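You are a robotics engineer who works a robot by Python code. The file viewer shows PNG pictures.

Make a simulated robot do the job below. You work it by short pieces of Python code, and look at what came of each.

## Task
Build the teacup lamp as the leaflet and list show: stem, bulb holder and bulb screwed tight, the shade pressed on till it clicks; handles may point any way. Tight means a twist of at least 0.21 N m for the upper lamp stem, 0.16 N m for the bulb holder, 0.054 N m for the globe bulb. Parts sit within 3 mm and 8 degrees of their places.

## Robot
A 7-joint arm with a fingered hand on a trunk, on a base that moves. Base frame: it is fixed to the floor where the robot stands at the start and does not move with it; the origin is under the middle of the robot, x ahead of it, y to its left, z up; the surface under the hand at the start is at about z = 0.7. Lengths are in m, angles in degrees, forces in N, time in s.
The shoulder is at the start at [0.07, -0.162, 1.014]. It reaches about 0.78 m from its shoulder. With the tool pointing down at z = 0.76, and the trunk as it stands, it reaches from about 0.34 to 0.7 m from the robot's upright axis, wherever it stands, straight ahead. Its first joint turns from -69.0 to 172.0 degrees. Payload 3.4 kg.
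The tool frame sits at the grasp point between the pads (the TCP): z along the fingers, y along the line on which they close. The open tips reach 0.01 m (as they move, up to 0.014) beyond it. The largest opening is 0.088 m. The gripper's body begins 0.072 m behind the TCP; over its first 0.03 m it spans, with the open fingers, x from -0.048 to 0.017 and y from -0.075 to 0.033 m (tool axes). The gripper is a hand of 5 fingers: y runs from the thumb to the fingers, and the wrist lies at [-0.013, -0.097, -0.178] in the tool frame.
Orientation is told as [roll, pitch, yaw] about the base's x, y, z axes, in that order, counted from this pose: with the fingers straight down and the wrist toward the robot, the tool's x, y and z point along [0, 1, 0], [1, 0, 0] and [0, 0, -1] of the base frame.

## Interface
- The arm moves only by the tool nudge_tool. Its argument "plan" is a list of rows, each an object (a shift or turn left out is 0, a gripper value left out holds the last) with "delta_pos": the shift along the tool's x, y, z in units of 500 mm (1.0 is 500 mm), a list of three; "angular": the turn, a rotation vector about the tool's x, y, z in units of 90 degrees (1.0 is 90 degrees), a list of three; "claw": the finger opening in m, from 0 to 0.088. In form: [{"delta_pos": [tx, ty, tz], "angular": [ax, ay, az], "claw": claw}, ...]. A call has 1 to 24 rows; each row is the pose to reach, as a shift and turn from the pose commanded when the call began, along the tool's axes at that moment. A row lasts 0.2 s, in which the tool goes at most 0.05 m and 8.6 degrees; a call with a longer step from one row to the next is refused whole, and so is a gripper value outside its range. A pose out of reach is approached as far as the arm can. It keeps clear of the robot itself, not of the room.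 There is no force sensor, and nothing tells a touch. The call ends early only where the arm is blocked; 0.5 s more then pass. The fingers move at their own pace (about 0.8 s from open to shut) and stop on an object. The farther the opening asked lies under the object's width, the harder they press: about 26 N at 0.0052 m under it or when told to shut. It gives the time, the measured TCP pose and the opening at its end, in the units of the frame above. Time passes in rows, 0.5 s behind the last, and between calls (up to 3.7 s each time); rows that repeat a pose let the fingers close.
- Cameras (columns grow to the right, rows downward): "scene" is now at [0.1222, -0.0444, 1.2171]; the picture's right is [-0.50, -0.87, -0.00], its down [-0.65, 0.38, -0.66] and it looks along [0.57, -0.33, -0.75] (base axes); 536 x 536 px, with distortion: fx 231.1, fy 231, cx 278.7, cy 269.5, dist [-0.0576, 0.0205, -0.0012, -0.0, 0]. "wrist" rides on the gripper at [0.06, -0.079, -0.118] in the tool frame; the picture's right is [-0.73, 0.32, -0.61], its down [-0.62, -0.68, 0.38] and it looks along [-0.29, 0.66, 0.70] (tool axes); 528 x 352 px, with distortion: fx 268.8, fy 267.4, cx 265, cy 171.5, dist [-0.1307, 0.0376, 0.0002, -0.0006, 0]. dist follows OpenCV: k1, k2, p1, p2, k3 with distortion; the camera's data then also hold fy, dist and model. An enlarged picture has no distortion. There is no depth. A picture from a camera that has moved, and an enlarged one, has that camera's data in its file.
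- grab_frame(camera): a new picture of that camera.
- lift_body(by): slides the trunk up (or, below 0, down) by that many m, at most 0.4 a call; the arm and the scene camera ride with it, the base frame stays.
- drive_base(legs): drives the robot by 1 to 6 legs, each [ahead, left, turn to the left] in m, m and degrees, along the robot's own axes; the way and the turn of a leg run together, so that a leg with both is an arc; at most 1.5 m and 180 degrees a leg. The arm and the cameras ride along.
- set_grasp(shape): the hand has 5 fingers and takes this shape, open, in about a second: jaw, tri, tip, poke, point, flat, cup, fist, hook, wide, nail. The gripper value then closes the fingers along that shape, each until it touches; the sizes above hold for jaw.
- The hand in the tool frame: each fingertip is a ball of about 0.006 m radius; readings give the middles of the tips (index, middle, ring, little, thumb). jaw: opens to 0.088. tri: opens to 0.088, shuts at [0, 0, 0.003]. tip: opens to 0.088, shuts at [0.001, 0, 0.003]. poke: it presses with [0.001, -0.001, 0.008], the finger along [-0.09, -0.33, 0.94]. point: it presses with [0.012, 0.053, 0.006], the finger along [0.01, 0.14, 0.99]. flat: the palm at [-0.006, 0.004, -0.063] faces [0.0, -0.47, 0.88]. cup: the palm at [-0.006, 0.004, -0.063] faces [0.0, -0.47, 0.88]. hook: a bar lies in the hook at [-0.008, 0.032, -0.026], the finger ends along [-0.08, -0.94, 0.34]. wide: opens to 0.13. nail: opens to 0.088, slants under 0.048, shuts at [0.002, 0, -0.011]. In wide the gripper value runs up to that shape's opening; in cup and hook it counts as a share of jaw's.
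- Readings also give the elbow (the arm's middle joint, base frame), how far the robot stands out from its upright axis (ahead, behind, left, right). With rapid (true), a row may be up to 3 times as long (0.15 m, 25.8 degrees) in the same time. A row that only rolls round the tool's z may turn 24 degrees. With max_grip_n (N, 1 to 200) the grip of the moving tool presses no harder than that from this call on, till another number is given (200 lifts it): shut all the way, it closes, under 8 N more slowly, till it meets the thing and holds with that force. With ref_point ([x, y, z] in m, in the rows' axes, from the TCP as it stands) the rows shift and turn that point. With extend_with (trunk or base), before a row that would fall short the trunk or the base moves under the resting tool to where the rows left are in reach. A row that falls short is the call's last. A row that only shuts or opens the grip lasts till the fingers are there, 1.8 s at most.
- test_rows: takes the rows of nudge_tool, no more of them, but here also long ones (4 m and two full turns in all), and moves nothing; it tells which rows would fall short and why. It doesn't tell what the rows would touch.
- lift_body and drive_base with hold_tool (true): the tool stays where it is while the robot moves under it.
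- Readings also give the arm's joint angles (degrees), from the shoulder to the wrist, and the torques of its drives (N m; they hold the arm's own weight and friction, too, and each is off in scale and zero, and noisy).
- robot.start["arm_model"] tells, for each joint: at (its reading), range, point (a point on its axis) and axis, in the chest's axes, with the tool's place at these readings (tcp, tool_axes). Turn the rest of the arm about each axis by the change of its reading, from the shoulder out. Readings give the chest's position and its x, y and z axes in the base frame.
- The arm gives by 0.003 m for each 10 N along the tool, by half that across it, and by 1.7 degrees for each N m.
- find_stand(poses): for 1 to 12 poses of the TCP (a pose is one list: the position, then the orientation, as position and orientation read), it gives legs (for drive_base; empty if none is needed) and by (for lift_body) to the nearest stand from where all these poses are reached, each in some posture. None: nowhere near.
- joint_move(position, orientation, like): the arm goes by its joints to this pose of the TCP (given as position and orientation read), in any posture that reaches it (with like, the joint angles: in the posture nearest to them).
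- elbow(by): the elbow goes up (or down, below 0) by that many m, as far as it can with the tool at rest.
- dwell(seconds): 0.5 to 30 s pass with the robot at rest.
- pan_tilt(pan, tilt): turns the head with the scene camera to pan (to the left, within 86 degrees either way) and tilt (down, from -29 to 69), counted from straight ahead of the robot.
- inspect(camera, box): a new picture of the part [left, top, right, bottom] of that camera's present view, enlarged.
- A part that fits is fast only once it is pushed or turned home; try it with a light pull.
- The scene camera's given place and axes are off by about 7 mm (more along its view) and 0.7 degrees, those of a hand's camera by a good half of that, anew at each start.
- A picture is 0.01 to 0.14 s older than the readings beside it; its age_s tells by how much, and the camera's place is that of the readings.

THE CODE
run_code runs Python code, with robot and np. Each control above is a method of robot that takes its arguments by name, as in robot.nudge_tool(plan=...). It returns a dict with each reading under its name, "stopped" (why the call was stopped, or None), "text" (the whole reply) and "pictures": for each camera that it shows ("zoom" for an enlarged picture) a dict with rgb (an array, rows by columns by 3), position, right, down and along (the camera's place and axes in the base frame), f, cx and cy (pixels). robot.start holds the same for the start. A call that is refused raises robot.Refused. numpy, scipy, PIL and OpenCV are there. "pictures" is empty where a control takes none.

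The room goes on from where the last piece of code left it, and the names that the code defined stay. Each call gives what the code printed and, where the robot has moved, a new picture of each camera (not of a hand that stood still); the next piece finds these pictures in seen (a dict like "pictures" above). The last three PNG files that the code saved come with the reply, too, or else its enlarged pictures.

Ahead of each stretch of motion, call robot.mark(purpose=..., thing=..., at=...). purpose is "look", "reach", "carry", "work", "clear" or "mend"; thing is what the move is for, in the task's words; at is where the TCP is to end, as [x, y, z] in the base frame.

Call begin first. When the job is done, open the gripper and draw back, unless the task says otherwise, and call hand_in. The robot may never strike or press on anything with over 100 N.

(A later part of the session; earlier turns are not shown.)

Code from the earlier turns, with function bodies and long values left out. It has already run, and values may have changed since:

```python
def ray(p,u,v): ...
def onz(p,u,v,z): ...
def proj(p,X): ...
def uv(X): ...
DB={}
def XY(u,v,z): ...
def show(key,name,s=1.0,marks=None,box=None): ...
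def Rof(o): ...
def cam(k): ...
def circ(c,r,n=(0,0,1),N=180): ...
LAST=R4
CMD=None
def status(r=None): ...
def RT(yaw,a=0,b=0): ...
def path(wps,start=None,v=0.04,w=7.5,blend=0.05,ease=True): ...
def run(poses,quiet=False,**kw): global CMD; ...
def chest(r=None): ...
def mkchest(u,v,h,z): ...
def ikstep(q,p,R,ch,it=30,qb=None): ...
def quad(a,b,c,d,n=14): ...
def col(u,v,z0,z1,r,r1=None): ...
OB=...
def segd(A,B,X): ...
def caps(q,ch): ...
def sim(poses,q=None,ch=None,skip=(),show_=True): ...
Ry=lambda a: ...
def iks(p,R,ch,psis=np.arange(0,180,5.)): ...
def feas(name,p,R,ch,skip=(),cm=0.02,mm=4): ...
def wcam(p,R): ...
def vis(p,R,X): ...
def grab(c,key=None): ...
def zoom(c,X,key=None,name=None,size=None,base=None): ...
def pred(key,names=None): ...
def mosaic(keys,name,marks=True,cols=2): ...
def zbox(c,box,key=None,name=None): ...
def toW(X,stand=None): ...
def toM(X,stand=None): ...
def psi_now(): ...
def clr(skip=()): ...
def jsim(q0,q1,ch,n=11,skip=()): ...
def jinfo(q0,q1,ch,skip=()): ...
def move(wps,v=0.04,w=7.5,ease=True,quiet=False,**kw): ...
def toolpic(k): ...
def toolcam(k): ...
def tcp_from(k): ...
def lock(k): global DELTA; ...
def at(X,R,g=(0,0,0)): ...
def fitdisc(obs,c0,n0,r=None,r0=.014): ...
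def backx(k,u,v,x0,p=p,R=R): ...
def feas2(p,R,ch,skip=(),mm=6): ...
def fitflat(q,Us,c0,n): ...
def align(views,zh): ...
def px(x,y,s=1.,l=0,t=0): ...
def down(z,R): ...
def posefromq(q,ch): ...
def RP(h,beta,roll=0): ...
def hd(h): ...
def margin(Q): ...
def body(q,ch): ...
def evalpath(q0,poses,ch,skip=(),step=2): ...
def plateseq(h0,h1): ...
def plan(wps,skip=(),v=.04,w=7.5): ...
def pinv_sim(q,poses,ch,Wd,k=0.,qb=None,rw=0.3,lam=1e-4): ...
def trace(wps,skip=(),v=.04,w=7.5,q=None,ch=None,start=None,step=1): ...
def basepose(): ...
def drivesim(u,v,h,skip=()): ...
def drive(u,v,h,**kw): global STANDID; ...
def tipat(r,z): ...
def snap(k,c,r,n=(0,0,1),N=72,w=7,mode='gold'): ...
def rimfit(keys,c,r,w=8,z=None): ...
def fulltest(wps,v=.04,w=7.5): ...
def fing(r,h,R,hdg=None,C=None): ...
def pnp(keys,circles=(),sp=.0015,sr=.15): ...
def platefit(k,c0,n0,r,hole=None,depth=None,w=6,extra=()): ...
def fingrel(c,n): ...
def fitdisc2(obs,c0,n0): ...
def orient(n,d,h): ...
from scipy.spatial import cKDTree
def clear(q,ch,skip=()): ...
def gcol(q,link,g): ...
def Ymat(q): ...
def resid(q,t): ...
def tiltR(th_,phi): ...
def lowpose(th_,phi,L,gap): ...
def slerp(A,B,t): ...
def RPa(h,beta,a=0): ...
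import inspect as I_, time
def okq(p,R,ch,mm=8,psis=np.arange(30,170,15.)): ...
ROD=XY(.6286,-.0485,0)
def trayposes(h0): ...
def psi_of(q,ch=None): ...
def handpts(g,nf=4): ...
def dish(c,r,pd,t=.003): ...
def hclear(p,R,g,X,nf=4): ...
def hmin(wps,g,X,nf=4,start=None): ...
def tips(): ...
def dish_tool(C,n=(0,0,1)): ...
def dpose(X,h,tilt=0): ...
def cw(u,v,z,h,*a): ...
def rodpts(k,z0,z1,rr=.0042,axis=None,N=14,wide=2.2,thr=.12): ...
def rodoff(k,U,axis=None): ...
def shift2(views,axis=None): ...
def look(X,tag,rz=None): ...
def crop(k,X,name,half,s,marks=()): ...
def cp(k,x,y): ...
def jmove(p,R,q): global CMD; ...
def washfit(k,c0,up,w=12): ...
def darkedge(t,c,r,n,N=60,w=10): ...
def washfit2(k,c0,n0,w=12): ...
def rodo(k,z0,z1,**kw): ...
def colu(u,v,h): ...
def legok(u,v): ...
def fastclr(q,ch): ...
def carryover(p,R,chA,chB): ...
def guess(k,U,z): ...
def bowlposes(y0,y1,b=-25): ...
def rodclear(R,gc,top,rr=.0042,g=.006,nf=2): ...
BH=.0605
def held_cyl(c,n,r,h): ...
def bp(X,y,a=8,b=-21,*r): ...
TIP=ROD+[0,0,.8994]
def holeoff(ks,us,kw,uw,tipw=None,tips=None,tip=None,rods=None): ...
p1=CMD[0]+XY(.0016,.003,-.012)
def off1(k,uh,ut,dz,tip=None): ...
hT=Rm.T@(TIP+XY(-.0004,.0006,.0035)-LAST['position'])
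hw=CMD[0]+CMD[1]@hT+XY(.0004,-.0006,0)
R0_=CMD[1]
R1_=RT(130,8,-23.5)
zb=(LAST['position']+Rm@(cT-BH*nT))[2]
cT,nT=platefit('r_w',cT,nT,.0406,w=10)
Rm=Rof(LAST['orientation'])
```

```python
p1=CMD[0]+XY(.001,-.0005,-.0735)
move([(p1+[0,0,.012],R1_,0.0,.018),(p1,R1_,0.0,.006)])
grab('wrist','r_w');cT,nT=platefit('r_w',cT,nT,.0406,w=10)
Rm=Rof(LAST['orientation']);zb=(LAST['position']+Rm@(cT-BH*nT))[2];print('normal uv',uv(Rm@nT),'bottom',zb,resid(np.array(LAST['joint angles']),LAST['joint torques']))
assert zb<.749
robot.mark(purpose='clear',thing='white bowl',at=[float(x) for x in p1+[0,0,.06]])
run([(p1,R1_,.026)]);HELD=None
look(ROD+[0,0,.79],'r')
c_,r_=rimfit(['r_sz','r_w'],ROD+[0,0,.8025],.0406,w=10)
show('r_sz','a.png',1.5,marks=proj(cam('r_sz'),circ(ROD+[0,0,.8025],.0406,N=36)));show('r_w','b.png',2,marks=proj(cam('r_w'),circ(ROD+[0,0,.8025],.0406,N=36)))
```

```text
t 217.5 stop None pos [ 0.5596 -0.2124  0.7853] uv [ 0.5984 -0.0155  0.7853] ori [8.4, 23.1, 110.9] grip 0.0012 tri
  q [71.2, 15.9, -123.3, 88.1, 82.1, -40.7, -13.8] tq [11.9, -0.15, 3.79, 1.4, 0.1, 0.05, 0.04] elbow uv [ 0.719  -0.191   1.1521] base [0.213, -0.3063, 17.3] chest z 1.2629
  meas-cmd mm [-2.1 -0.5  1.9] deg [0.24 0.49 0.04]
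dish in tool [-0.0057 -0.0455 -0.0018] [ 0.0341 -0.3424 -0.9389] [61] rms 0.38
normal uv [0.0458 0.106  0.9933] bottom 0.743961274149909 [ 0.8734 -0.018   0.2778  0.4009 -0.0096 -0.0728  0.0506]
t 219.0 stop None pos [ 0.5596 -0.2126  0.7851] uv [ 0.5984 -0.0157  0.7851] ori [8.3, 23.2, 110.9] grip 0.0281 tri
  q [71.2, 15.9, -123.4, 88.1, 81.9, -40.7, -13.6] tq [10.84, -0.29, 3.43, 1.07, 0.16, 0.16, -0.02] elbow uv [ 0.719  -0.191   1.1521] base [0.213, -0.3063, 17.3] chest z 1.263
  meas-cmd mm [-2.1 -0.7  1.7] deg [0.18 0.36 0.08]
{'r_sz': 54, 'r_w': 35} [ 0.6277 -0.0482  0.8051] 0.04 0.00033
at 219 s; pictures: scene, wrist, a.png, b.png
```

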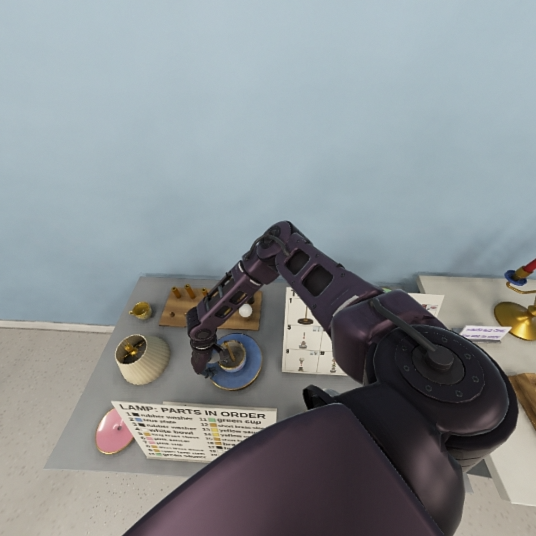

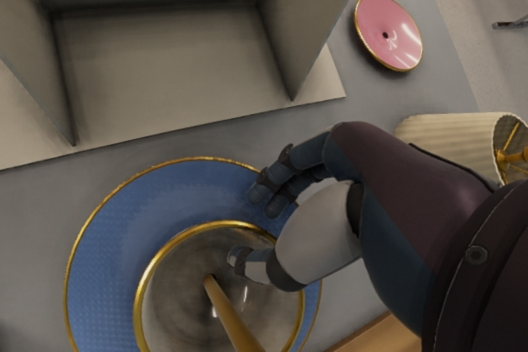

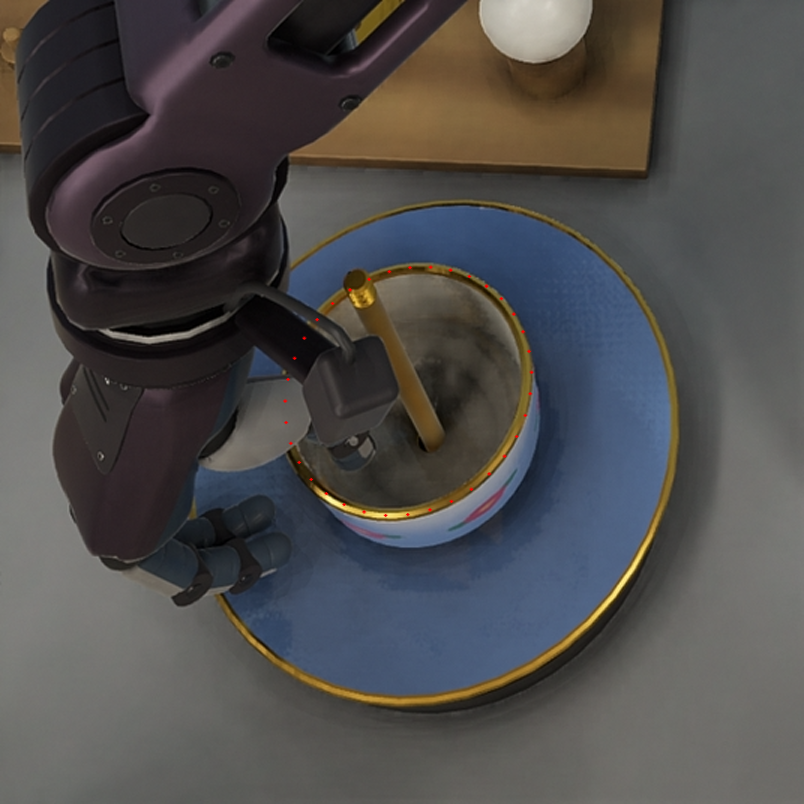

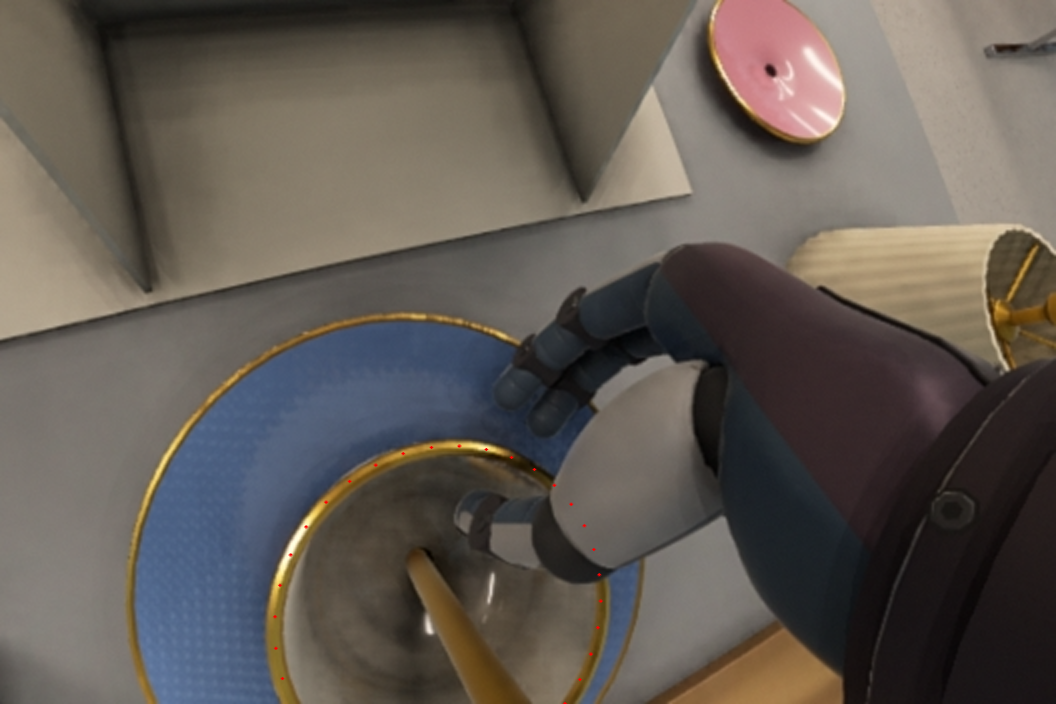

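```python
def basering(u,v,z=0.02,r=.261): return circ(XY(u,v,z),r,N=60)
def showm(k,name,s,P_):
    q=cam(k);P_=P_[(P_-q['position'])@q['along']>.05];U=proj(q,P_);H_,W_=DB[k]['rgb'].shape[:2]
    d=(P_-q['position']);ang=np.degrees(np.arccos(d@q['along']/np.linalg.norm(d,axis=1)))
    U=U[(U[:,0]>0)&(U[:,0]<W_)&(U[:,1]>0)&(U[:,1]<H_)&(ang<62)];show(k,name,s,marks=U if len(U) else None)
P_=basering(.3026,-.218)
showm('S0','a.png',2,P_);showm('S1','b.png',2,P_);showm('e_w','c.png',2,P_)
OB['bowl']=col(.6286,-.0485,.745,.805,.043)
```

```text
at 219 s; pictures: a.png, b.png, c.png
```

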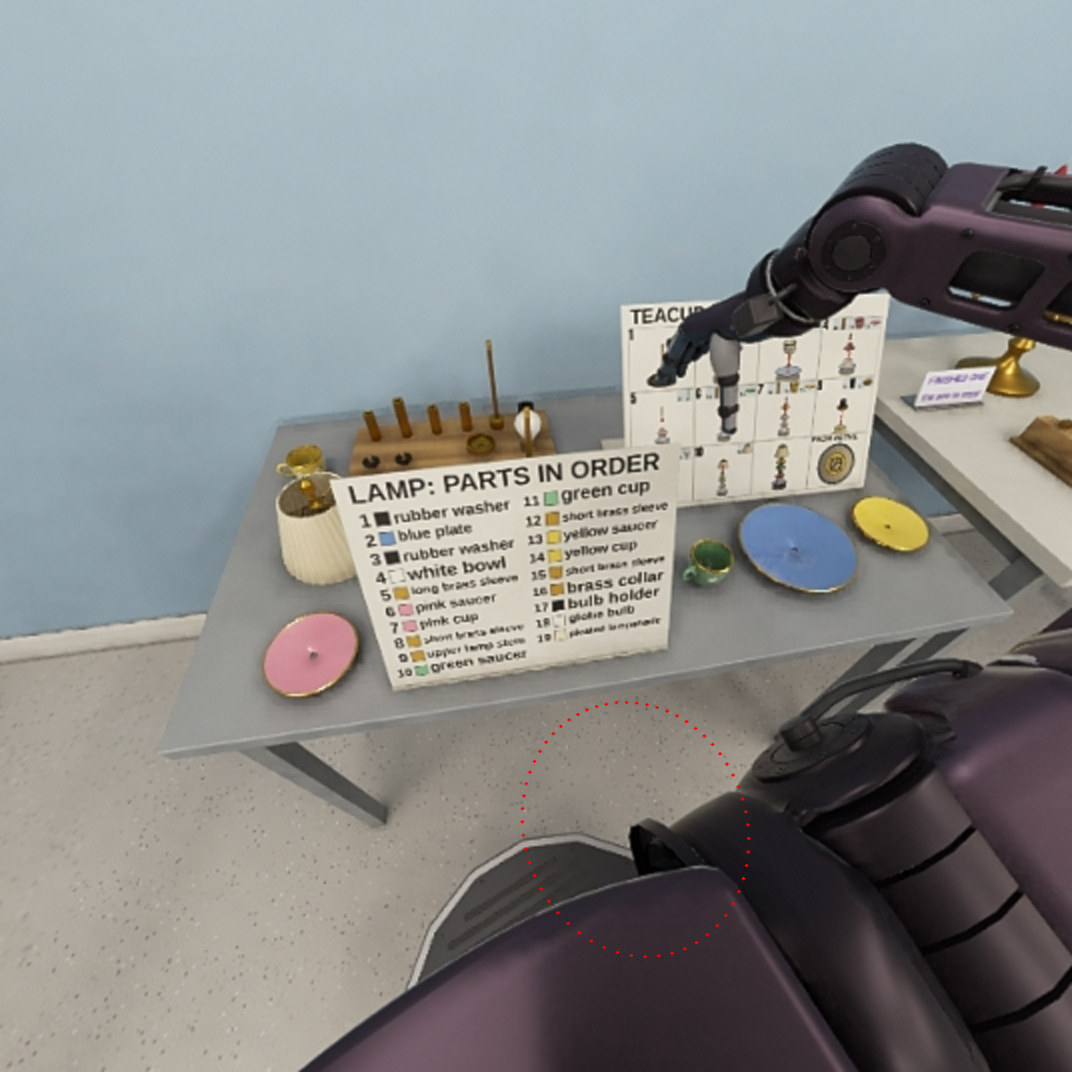

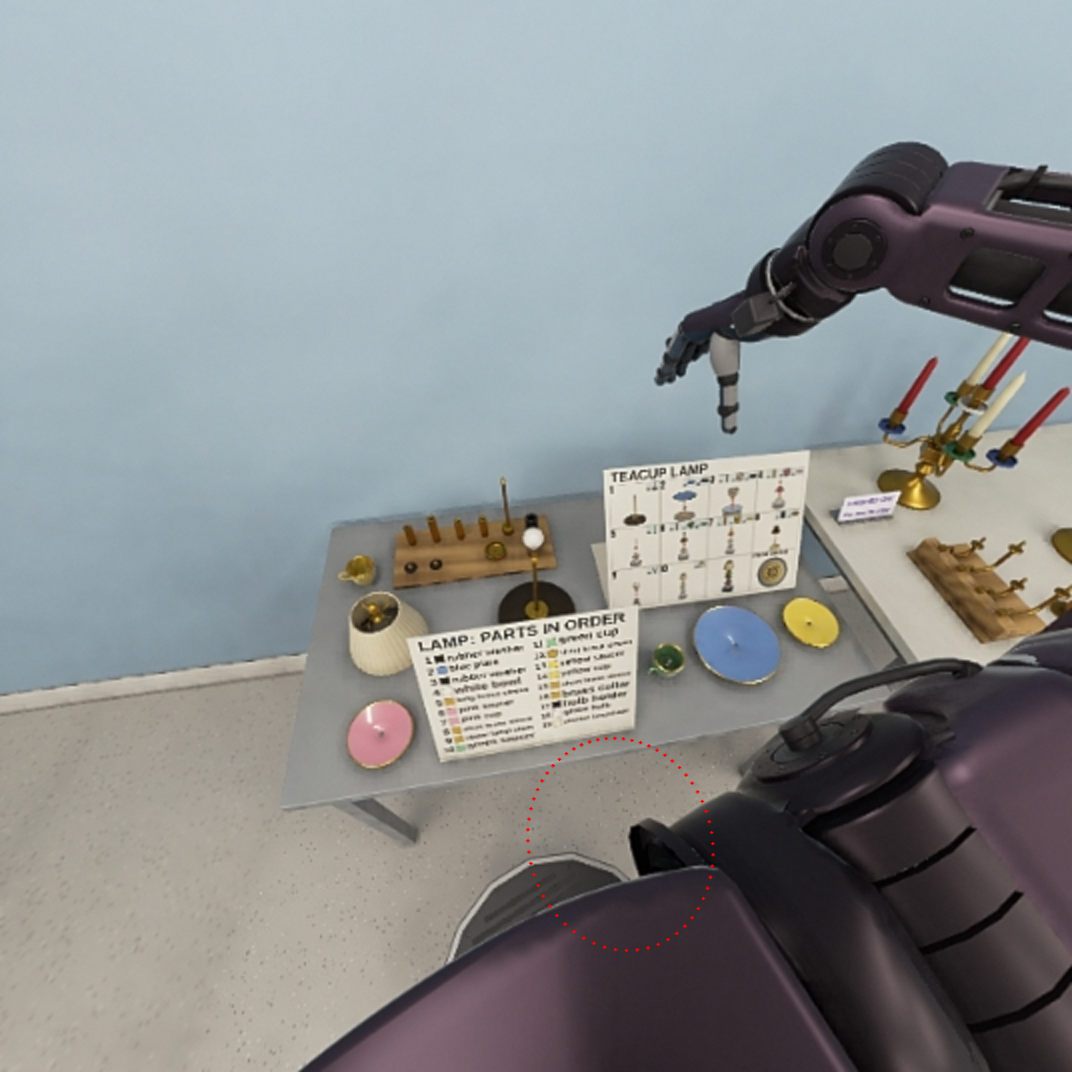

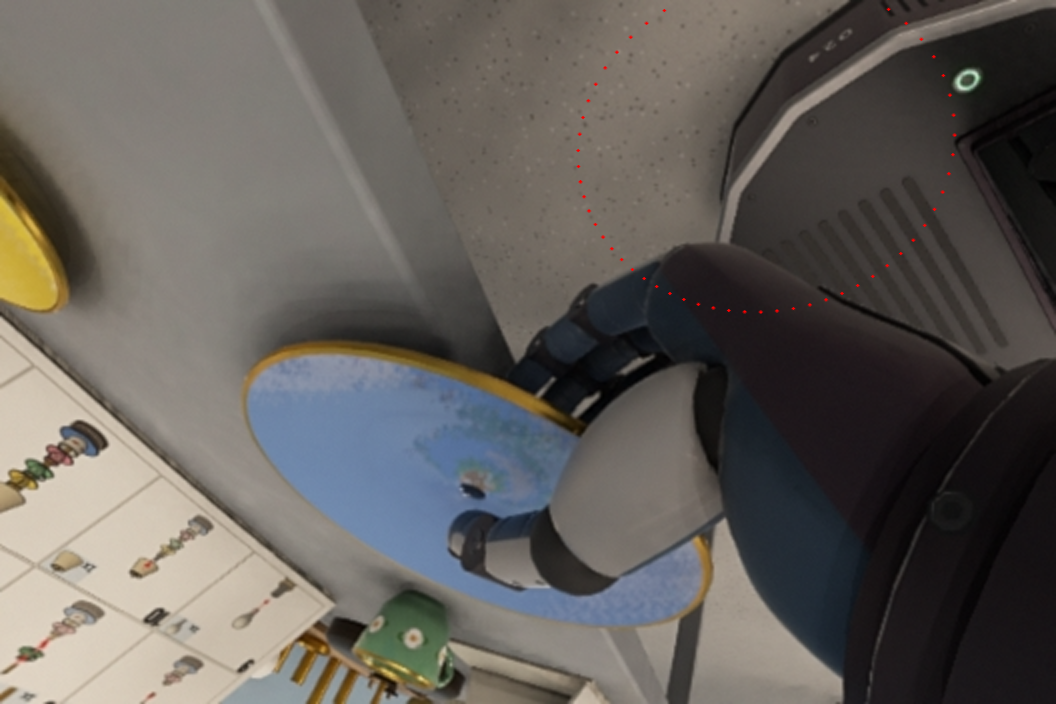

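```python
SL2=XY(.8665,.1545,0);PS=XY(.4335,.254,0)
TREES={}
def qclr(q,ch,names):
    C=caps(q,ch);P_=np.vstack([A+np.linspace(0,1,8)[:,None]*(B-A) for A,B,r in C.values()]);r=np.repeat([c[2] for c in C.values()],8);o=9
    for n in names:
        if TREES.get(n,(None,))[0] is not OB[n]: TREES[n]=(OB[n],cKDTree(OB[n]))
        o=min(o,(TREES[n][1].query(P_)[0]-r).min())
    return o
def score(p,R,ch,names=('list','leaf','shade','wall','stem'),psis=(60,80,100,120,140)):
    s=[(min(m,600*qclr(q,ch,names),300*body(q,ch),3*(q[1]+5)),ps_) for ps_,q,m in iks(p,R,ch,psis) if q[1]<88 and m>3]
    return max(s) if s else (-9,0)
res=[];t0=time.time()
for z in (1.19,1.26):
  for u in (.12,.16,.20):
    for v in (.04,.10,.15):
      for h in (15,30,45):
        if legok(u,v)<.03: continue
        ch_=mkchest(u,v,h,z)
        a=max(score(SL2+[0,0,.778],RT(y),ch_)+(y,) for y in (10,40))
        if a[0]<8: continue
        b=max((min(score(ROD+[0,0,.98],RT(y),ch_)[0],score(ROD+[0,0,.815],RT(y,25),ch_)[0]),y) for y in (20,50,80))
        c=max(score(PS+[0,0,.705],RT(y,15),ch_)+(y,) for y in (-30,0,30))
        res.append((round(min(a[0],b[0],c[0])),u,v,h,z,np.round(a).tolist(),np.round(b).tolist(),np.round(c).tolist()))
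print(time.time()-t0)
for r in sorted(res)[::-1][:14]: print(r)
```

```text
5.643102645874023
(-2, 0.16, 0.15, 45, 1.26, [45.0, 120.0, 10.0], [8.0, 20.0], [-2.0, 60.0, 30.0])
(-2, 0.16, 0.15, 30, 1.26, [24.0, 120.0, 10.0], [11.0, 80.0], [-2.0, 60.0, 30.0])
(-2, 0.12, 0.15, 30, 1.19, [22.0, 120.0, 10.0], [7.0, 80.0], [-2.0, 60.0, 30.0])
(-3, 0.16, 0.15, 15, 1.19, [26.0, 120.0, 10.0], [20.0, 50.0], [-3.0, 60.0, 30.0])
(-3, 0.16, 0.1, 45, 1.26, [41.0, 120.0, 10.0], [6.0, 20.0], [-3.0, 60.0, 30.0])
(-9, 0.2, 0.1, 45, 1.26, [45.0, 100.0, 10.0], [4.0, 50.0], [-9, 0, 0])
(-9, 0.2, 0.1, 45, 1.19, [40.0, 100.0, 40.0], [-9, 80], [-9, 0, 30])
(-9, 0.2, 0.1, 30, 1.26, [46.0, 100.0, 10.0], [15.0, 80.0], [-9, 0, 0])
(-9, 0.2, 0.1, 30, 1.19, [40.0, 80.0, 40.0], [5.0, 80.0], [-9, 0, 0])
(-9, 0.2, 0.1, 15, 1.19, [41.0, 100.0, 10.0], [15.0, 80.0], [-9, 0, 0])
(-9, 0.2, 0.04, 45, 1.26, [44.0, 100.0, 10.0], [5.0, 50.0], [-9, 0, 0])
(-9, 0.2, 0.04, 45, 1.19, [40.0, 100.0, 40.0], [-9, 80], [-9, 0, 30])
(-9, 0.2, 0.04, 30, 1.26, [32.0, 100.0, 10.0], [15.0, 80.0], [-9, 0, 0])
(-9, 0.2, 0.04, 30, 1.19, [40.0, 80.0, 40.0], [14.0, 80.0], [-9, 0, 0])
at 219 s; pictures: none, as the robot has not moved
```

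```python
US,VS,HS=.20,.07,30
ch=chest();chN=mkchest(US,VS,HS,ch[0][2])
wl=[(CMD[0]+[0,0,.035],CMD[1],None,.02),(CMD[0]+XY(0,.025,.10),RT(122,8,-22)),(XY(.66,.04,.935),RT(95,4,-12)),(XY(.80,-.03,.945),RT(45))]
Q=trace(wl,step=2);q1=Q[-1];p1,R1=posefromq(q1,chN);print('after',uv(p1),psi_of(q1,chN),fulltest(wl))
Rs=RT(35);w=[(SL2+[0,0,.84],Rs),(SL2+[0,0,.78],Rs)]
Q=trace(w,q=q1,ch=chN,start=(p1,R1),step=3,skip=('sl',));print(psi_of(Q[-1],chN))
w2=[(SL2+[0,0,.83],Rs),(XY(.80,.10,.93),RT(50)),(XY(.70,0,.985),RT(70)),(ROD+[0,0,.98],RT(80)),(ROD+[0,0,.90],RT(80)),(ROD+[0,0,.815],RT(80,25))]
Q=trace(w2,q=Q[-1],ch=chN,start=w[-1],step=3,skip=('sl','lamp','bowl'))
```

```text
[ 0.6   -0.014  0.789] [  72.   16. -123.   89.   82.  -41.  -13.] [(0.007, 'lamp', 'wrist'), (0.011, 'bowl', 'tips')]
[ 0.6   -0.01   0.826] [  76.   18. -122.   95.   82.  -43.   -9.] [(0.017, 'bowl', 'tips'), (0.018, 'lamp', 'tips')]
[0.607 0.012 0.883] [  83.   20. -118.  100.   84.  -45.    1.] [(0.034, 'lamp', 'tips'), (0.07, 'bowl', 'tips')]
[0.634 0.027 0.913] [  86.   25. -116.  103.   79.  -43.   13.] [(0.049, 'lamp', 'tips'), (0.104, 'bowl', 'tips')]
[0.666 0.035 0.934] [  87.   30. -114.  105.   71.  -42.   28.] [(0.072, 'lamp', 'tips'), (0.127, 'bowl', 'tips')]
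[0.704 0.018 0.938] [  86.   37. -112.  108.   59.  -44.   44.] [(0.082, 'lamp', 'tips'), (0.134, 'bowl', 'tips')]
[ 0.742 -0.001  0.941] [  84.   43. -110.  110.   48.  -48.   57.] [(0.104, 'lamp', 'tips'), (0.126, 'stem', 'tips')]
[ 0.781 -0.02   0.944] [  81.   47. -107.  111.   40.  -52.   69.] [(0.093, 'stem', 'tips'), (0.124, 'leaf', 'wrist')]
[ 0.8   -0.03   0.945] [  80.   49. -106.  111.   37.  -55.   75.] [(0.081, 'stem', 'tips'), (0.117, 'leaf', 'wrist')]
after [0.7109 0.206  0.9456] 100.0 every row is in reach
[0.769 0.187 0.906] [  77.   48. -107.   95.   39.  -42.   68.] [(0.139, 'shade', 'tips'), (0.162, 'ycup', 'tips')]
[0.852 0.159 0.845] [  73.   39. -114.   63.   60.  -21.   48.] [(0.083, 'wall', 'palm2'), (0.124, 'stem', 'wrist')]
[0.866 0.154 0.78 ] [  61.   28. -109.   35.   95.  -14.    8.] [(0.068, 'wall', 'palm2'), (0.092, 'stem', 'wrist')]
115.0
[0.851 0.142 0.852] [  76.   42. -119.   65.   65.  -18.   43.] [(0.083, 'wall', 'palm2'), (0.114, 'stem', 'wrist')]
[0.789 0.088 0.934] [  93.   62. -125.   95.   70.  -21.   25.] [(0.133, 'stem', 'tips'), (0.142, 'wall', 'palm2')]
[0.71  0.012 0.977] [ 104.   85. -128.  113.   92.  -31.  -16.] [(0.172, 'leaf', 'wrist'), (0.175, 'stem', 'tips')]
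[ 0.633 -0.046  0.96 ] [ 104.  103. -129.  121.   99.  -39.  -43.] [(0.135, 'list', 'cam'), (0.155, 'leaf', 'wrist')]
[ 0.629 -0.048  0.865] [  93.   83. -145.  102.  148.  -23.  -85.] [(0.087, 'list', 'cam'), (0.092, 'leaf', 'fore')]
[ 0.629 -0.048  0.815] [  70.   68. -133.   79.  175.  -41. -101.] [(0.025, 'leaf', 'fore'), (0.082, 'plate', 'tips')]
at 219 s; pictures: scene, wrist
```

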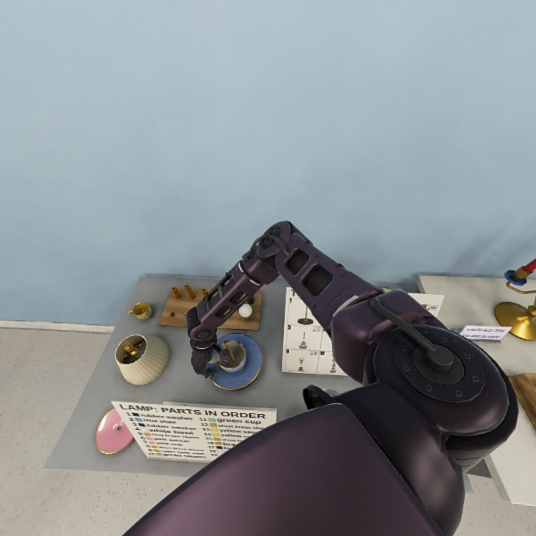

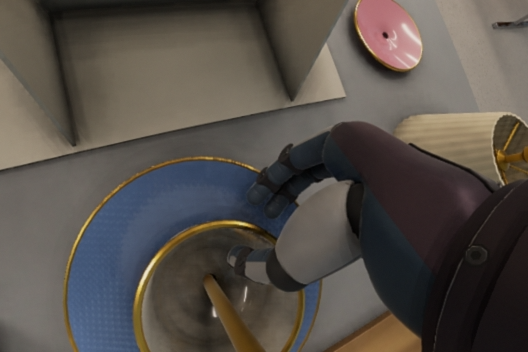

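```python
def chainscore(TP,ch,psis,names=('list','leaf','shade','wall','stem'),v=.06,w=14,pos5=None):
    out=[];ps_=path(TP[1:],start=TP[0],v=v,w=w,ease=False)
    for psi,q,m in iks(TP[0][0],TP[0][1],ch,psis):
        if q[1]>88 or m<6 or (pos5 is not None and (q[4]>0)!=pos5): continue
        Q=np.vstack([q,pinv_sim(q,ps_,ch,None)]);e=np.linalg.norm(posefromq(Q[-1],ch)[0]-TP[-1][0])
        c=min(qclr(x,ch,names) for x in Q[::2]);c=min(c,qclr(Q[-1],ch,names));b=min(body(x,ch) for x in Q[::3])
        if e<.002: out.append((round(min(margin(Q),600*c,300*b,3*(Q[:,1].min()+5),112-Q[:,1].max())),round(margin(Q)),round(float(c),3),round(Q[:,1].min()),round(Q[:,1].max()),int(psi),q.round(),Q[-1].round()))
    return sorted(out,key=lambda x:-x[0])
def sleeveposes(S,ztop,y0,y1,z1,z2,a=25):
    return [(S+[0,0,ztop-.008],RT(y0)),(S+[0,0,ztop+.045],RT(y0)),(.6*S+.4*ROD+[0,0,z1-.03],RT(.6*y0+.4*y1)),(ROD+[0,0,z1],RT(y1)),(ROD+[0,0,(z1+z2)/2],RT(y1,a*.2)),(ROD+[0,0,z2],RT(y1,a))]
res=[];t0=time.time()
for u,v,h,z in ((.20,.07,30,1.26),(.16,.12,30,1.26),(.14,.10,20,1.19),(.16,.0,40,1.26),(.2,-.05,45,1.26),(.12,.04,30,1.19),(.24,-.08,45,1.26)):
    ch_=mkchest(u,v,h,z)
    for y0,y1 in ((20,20),(30,50),(0,-20),(40,130),(40,170),(0,0)):
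        for r in chainscore(sleeveposes(SL2,.786,y0,y1,.98,.815),ch_,[75,105],pos5=True)[:1]: res.append((r,u,v,h,z,y0,y1))
print(time.time()-t0)
for r in sorted(res,key=lambda x:-x[0][0])[:12]: print(r)
```

```text
3.5046279430389404
((19, 19, 0.064, 33, 92, 105, array([ 58.,  33., -97.,  44.,  56., -21.,  46.]), array([  61.,   62., -112.,   83.,  135.,  -54.,  -87.])), 0.24, -0.08, 45, 1.26, 40, 130)
((18, 20, 0.066, 29, 94, 105, array([ 57.,  29., -94.,  26.,  95., -18.,   1.]), array([  62.,   62., -114.,   73.,  141.,  -61.,  -96.])), 0.2, -0.05, 45, 1.26, 40, 130)
((9, 9, 0.067, 28, 89, 105, array([ 58.,  28., -97.,  32., 104., -18., -14.]), array([  61.,   57., -109.,   67.,  132.,  -72., -103.])), 0.2, 0.07, 30, 1.26, 40, 130)
((7, 10, 0.064, 28, 105, 75, array([ 48.,  28., -65.,  38.,  53., -28.,  16.]), array([ -6.,  77., -44.,  93., 148., -22., -67.])), 0.2, 0.07, 30, 1.26, 30, 50)
((6, 6, 0.066, 33, 79, 105, array([ 58.,  33., -97.,  44.,  56., -21.,  46.]), array([  62.,   50., -108.,   80.,  115.,  -75.,  -98.])), 0.24, -0.08, 45, 1.26, 40, 170)
((1, 1, 0.043, 28, 101, 75, array([ 48.,  28., -66.,  42.,  38., -32.,  39.]), array([ 15.,  83., -80., 106., -61., -18., 168.])), 0.2, 0.07, 30, 1.26, 20, 20)
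((0, 0, 0.066, 29, 82, 105, array([ 57.,  29., -94.,  26.,  95., -18.,   1.]), array([  59.,   53., -103.,   73.,  114.,  -81., -106.])), 0.2, -0.05, 45, 1.26, 40, 170)
((-2, -2, 0.014, 24, 94, 75, array([ 50.,  24., -69.,  41.,  25., -44.,  69.]), array([ 14.,  81., -82., 114., -36., -38., 157.])), 0.2, 0.07, 30, 1.26, 0, 0)
((-5, -5, 0.043, 28, 95, 75, array([ 49.,  28., -63.,  33.,  35., -33.,  48.]), array([  9.,  81., -77., 115., -39., -36., 154.])), 0.2, -0.05, 45, 1.26, 20, 20)
((-6, -6, 0.064, 30, 96, 75, array([ 46.,  30., -64.,  46.,  33., -36.,  48.]), array([  3.,  79., -64., 111., -44., -10., 137.])), 0.24, -0.08, 45, 1.26, 30, 50)
((-8, -8, 0.067, 28, 77, 105, array([ 58.,  28., -97.,  32., 104., -18., -14.]), array([  59.,   50., -103.,   72.,  106.,  -87., -114.])), 0.2, 0.07, 30, 1.26, 40, 170)
((-10, -10, 0.014, 22, 85, 105, array([ 59.,  22., -98.,  25.,  50., -38.,  81.]), array([  45.,   75., -120.,  120.,  -27.,  -61.,  166.])), 0.2, -0.05, 45, 1.26, 0, 0)
at 219 s; pictures: none, as the robot has not moved
```

```python
US,VS,HS=.24,-.08,45
chN=mkchest(US,VS,HS,ch[0][2])
wl=[(CMD[0]+XY(-.002,.002,.035),CMD[1],None,.02),(CMD[0]+XY(0,.03,.10),RT(122,8,-22),.034),(XY(.68,.04,.925),RT(90,4,-12),.034),(XY(.86,-.02,.935),RT(36),.034)]
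Q=trace(wl,step=3);q1=Q[-1];p1,R1=posefromq(q1,chN);print('after',uv(p1),psi_of(q1,chN),fulltest(wl))
robot.mark(purpose='reach',thing='long brass sleeve',at=[float(x) for x in SL2+[0,0,.78]])
move(wl,max_grip_n=200)
c,l=drivesim(US,VS,HS);assert c>.025 and l>.02
drive(US,VS,HS)
grab('scene','s_s');grab('wrist','s_w');show('s_s','a.png',2);show('s_w','b.png',2)
```

```text
[ 0.599 -0.007  0.827] [  76.   17. -122.   94.   82.  -43.   -9.] [(0.02, 'bowl', 'tips'), (0.021, 'lamp', 'tips')]
[0.623 0.023 0.895] [  84.   22. -117.  100.   83.  -44.    6.] [(0.042, 'lamp', 'tips'), (0.085, 'bowl', 'tips')]
[0.676 0.036 0.921] [  86.   29. -114.  101.   73.  -41.   26.] [(0.073, 'lamp', 'tips'), (0.118, 'bowl', 'tips')]
[0.743 0.019 0.929] [  85.   37. -112.  102.   58.  -43.   47.] [(0.11, 'lamp', 'tips'), (0.127, 'stem', 'tips')]
[ 0.813 -0.004  0.932] [  82.   43. -108.  100.   47.  -48.   65.] [(0.065, 'stem', 'tips'), (0.115, 'wall', 'palm2')]
[ 0.86  -0.02   0.935] [  80.   44. -106.   96.   41.  -52.   75.] [(0.054, 'stem', 'tips'), (0.076, 'wall', 'palm2')]
after [0.7561 0.2024 0.9357] 102.5 every row is in reach
t 223.2 stop None pos [ 0.8043 -0.3034  0.9366] uv [ 0.8594 -0.0205  0.9366] ori [0.3, 0.4, 17.0] grip 0.0345 tri
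  q [80.3, 44.3, -105.9, 96.0, 42.0, -51.8, 74.5] tq [11.41, 0.76, 4.63, 0.66, -0.4, 0.05, 0.0] elbow uv [ 0.7639 -0.3277  1.2157] base [0.213, -0.3063, 17.3] chest z 1.2647
  meas-cmd mm [-0.8 -0.3  1.6] deg [0.17 0.47 0.3 ]
drive clearance (0.055, 'stem', 'tips') legs 0.167
t 225.2 stop None pos [ 0.7842 -0.0686  0.9375] uv [0.7628 0.1944 0.9375] ori [0.3, 0.3, 25.5] grip 0.0345 tri
  q [80.3, 44.3, -105.9, 96.0, 42.0, -51.8, 74.5] tq [11.57, 0.58, 4.57, 0.53, -0.37, 0.06, 0.07] elbow uv [ 0.7133 -0.1233  1.2136] base [0.2041, -0.1625, 25.3] chest z 1.2645
  meas-cmd mm [0. 0. 0.] deg [0. 0. 0.]
  base uv [ 0.2467 -0.0854  0.    ] 44.6
at 225 s; pictures: scene, wrist, a.png, b.png
```

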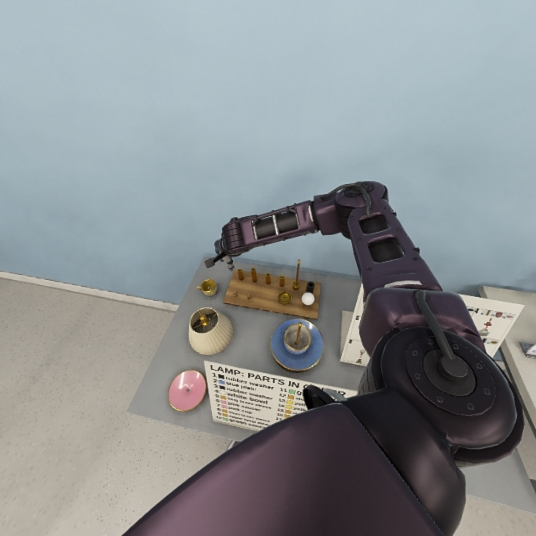

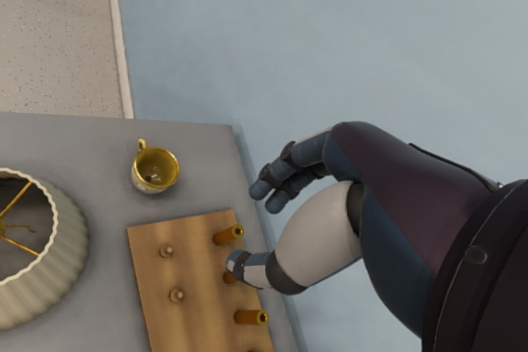

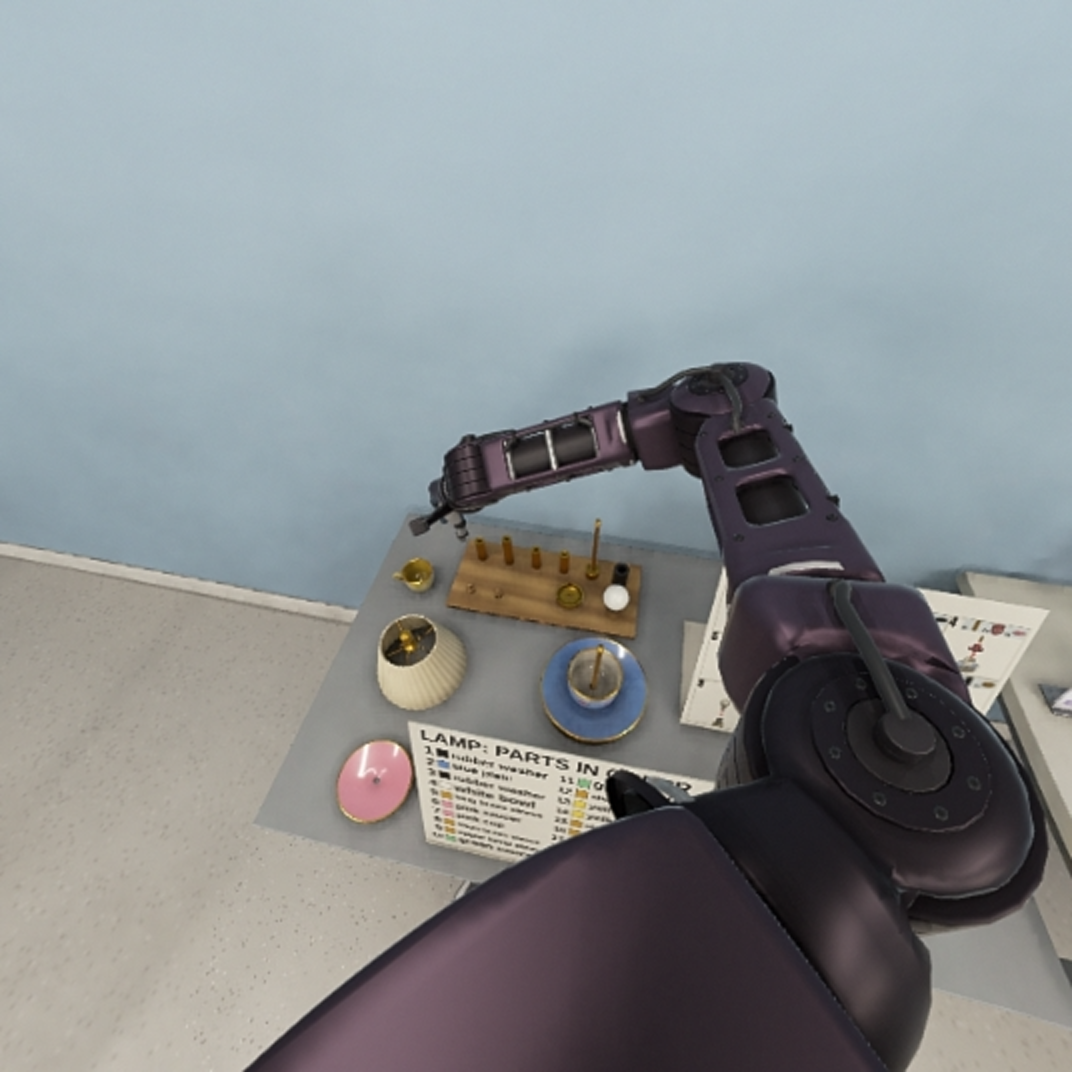

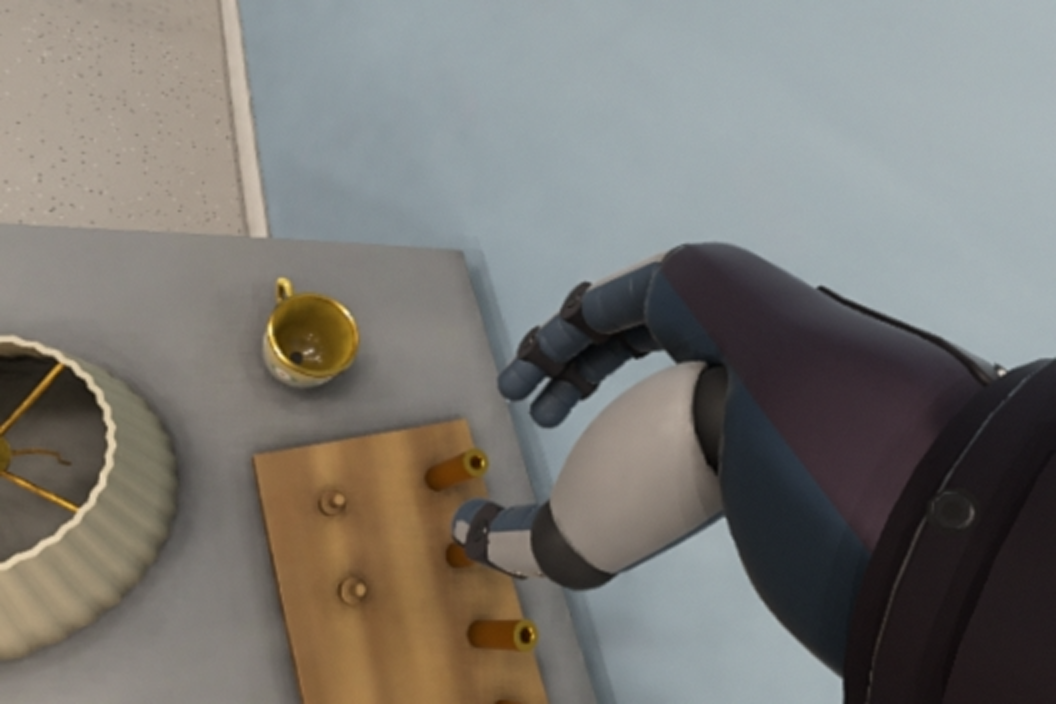

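```python
Rs=RT(40)
wa=[(SL2+XY(-.01,.004,.85),Rs,.036),(SL2+[0,0,.803],Rs,.036,.02)]
trace(wa,step=3);move(wa)
look(SL2+[0,0,.786],'s')
show('s_wz','a.png',1.5,marks=proj(cam('s_wz'),circ(SL2+[0,0,.786],.0095,N=24)));show('s_sz','b.png',1.5,marks=proj(cam('s_sz'),circ(SL2+[0,0,.786],.0095,N=12)))
print(np.array(LAST['fingertips'])[[0,1,4]])
```

```text
[0.79  0.184 0.912] [  78.   45. -107.   89.   42.  -46.   72.] [(0.13, 'sl', 'tips'), (0.143, 'wall', 'palm2')]
[0.857 0.158 0.841] [  70.   40. -109.   65.   47.  -29.   65.] [(0.045, 'sl', 'tips'), (0.078, 'wall', 'palm2')]
[0.866 0.154 0.803] [  66.   35. -110.   52.   52.  -22.   61.] [(0.012, 'sl', 'tips'), (0.068, 'wall', 'palm2')]
t 227.2 stop None pos [ 0.8676 -0.1379  0.8021] uv [0.8644 0.1566 0.8021] ori [0.0, -0.1, 20.6] grip 0.037 tri
  q [65.3, 34.7, -109.1, 53.3, 49.5, -23.0, 62.1] tq [11.91, 2.48, 3.22, -0.45, -0.17, 0.18, 0.03] elbow uv [ 0.6893 -0.0916  1.1436] base [0.2041, -0.1625, 25.3] chest z 1.2626
  meas-cmd mm [-1.3  2.7 -0.9] deg [ 0.04 -0.09 -0.1 ]
[[ 0.0073  0.0248  0.0026]
 [-0.007   0.0245  0.0034]
 [ 0.0003 -0.0248  0.0023]]
at 227 s; pictures: scene, wrist, a.png, b.png
```

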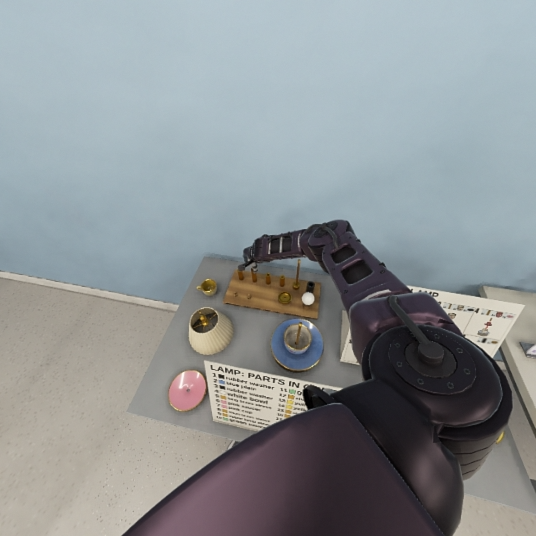

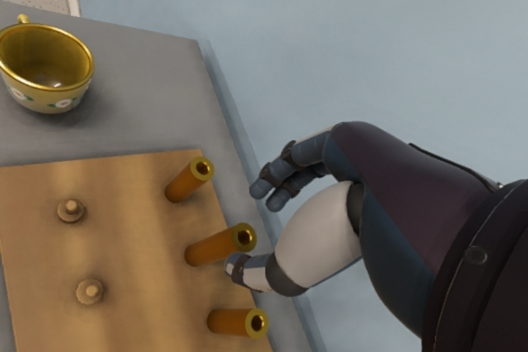

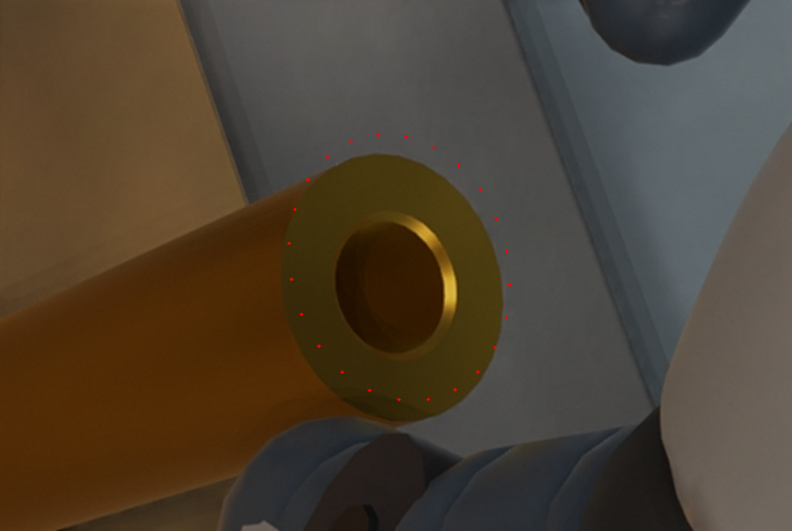

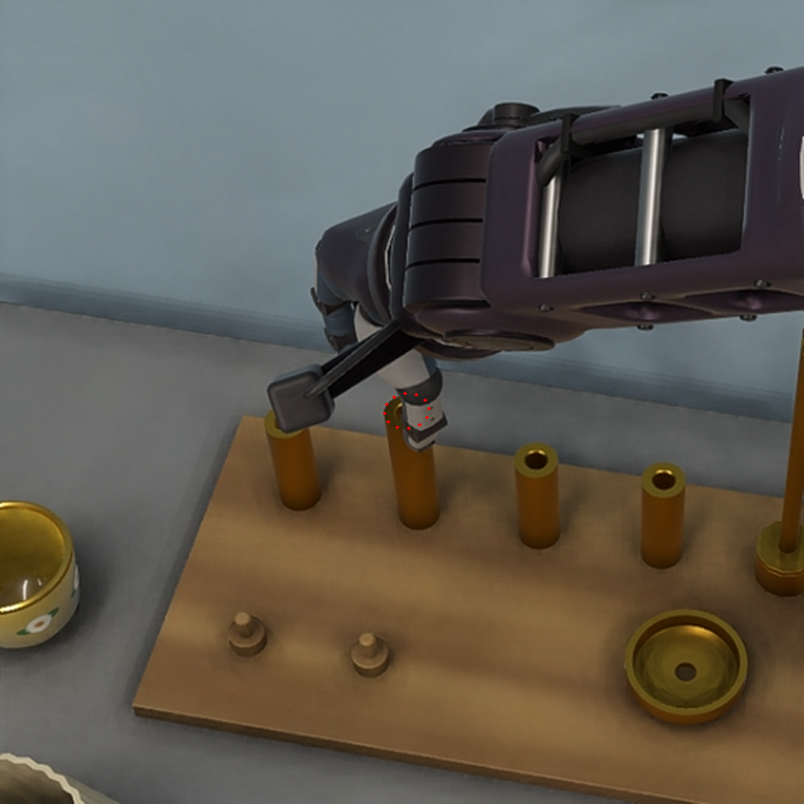

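```python
def intool(k,u,z):
    """tool-frame place of the pixel u of a wrist picture, on the level z"""
    t=toolcam(k);o,d=ray(t,*u);Rm=Rof(LAST['orientation']);p=np.array(LAST['position'])
    s=(z-(p+Rm@o)[2])/(Rm@d)[2];return o+s*d
U=np.array([px(x,y,1.5) for x,y in [(283,270),(300,195),(380,154),(450,182),(502,290),(485,380),(400,421),(330,385)]])
Rm=Rof(LAST['orientation']);cf,e=fitflat(toolcam('s_wz'),[(U,.0095)],[0,0,.016],Rm.T@[0,0,1.])
c=intool('s_wz',px(393,288,1.5),.786);print(c,cf,e)
p1=CMD[0]+Rm@(c-[0,0,-.007])
move([(p1,Rs,.036,.01)])
look(SL2+[0,0,.786],'s');show('s_wz','a.png',1.5,marks=proj(toolcam('s_wz'),circ([0,0,-.007],.0095,N=24)))
```

```text
[-0.0033 -0.0027  0.0161] [-0.0035 -0.0023  0.0162] 0.00013248241313676979
t 228.4 stop None pos [ 0.868  -0.144   0.7798] uv [0.8668 0.151  0.7798] ori [0.1, -0.1, 20.5] grip 0.037 tri
  q [62.2, 32.4, -109.2, 47.2, 51.5, -19.2, 59.9] tq [12.08, 2.39, 2.28, -0.92, -0.05, 0.32, -0.04] elbow uv [ 0.6795 -0.0842  1.1254] base [0.2041, -0.1625, 25.3] chest z 1.2626
  meas-cmd mm [ 0.5  0.6 -0.1] deg [ 0.13 -0.06 -0.2 ]
at 228 s; pictures: scene, wrist, a.png
```

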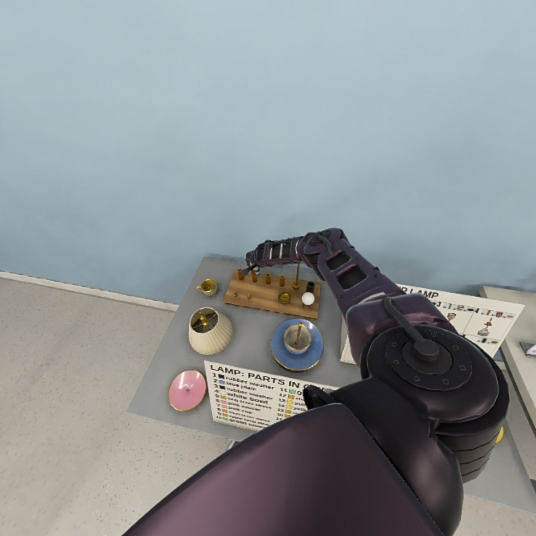

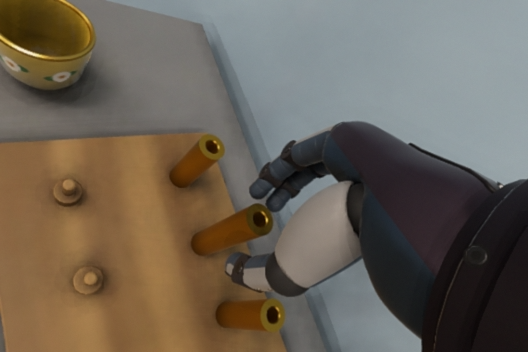

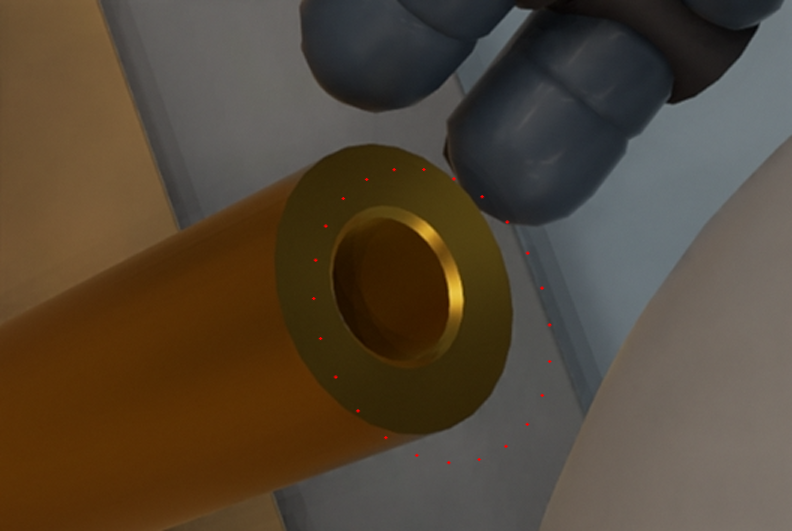

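```python
c=intool('s_wz',px(394,289,1.5),.786);print(c)
p1=CMD[0]+Rm@np.array([c[0],c[1],.001])*np.array([.9,.9,1])
run([(p1,Rs,.036)],quiet=True)
run([(p1,Rs,0.0)],max_grip_n=8);print(np.array(LAST['fingertips'])[[0,1,4]])
zbox('wrist',[170,160,320,280],'s_wz');show('s_wz','a.png',1.5,marks=proj(toolcam('s_wz'),circ([0,0,-.007],.0095,N=24)))
```

```text
[ 0.0029 -0.     -0.0062]
t 230.8 stop None pos [ 0.8654 -0.1402  0.7777] uv [0.8631 0.1537 0.7777] ori [0.0, -0.1, 20.5] grip 0.0121 tri
  q [62.0, 32.0, -109.0, 46.9, 51.0, -19.4, 60.2] tq [11.48, 3.12, 2.58, -0.53, -0.08, 0.12, 0.01] elbow uv [ 0.6759 -0.0821  1.1217] base [0.2041, -0.1625, 25.3] chest z 1.2626
  meas-cmd mm [-1.2  1.9 -1.2] deg [ 0.04 -0.09 -0.2 ]
[[ 0.0073  0.0105  0.0031]
 [-0.0063  0.0098  0.0037]
 [ 0.0012 -0.0149  0.002 ]]
at 231 s; pictures: scene, wrist, a.png
```

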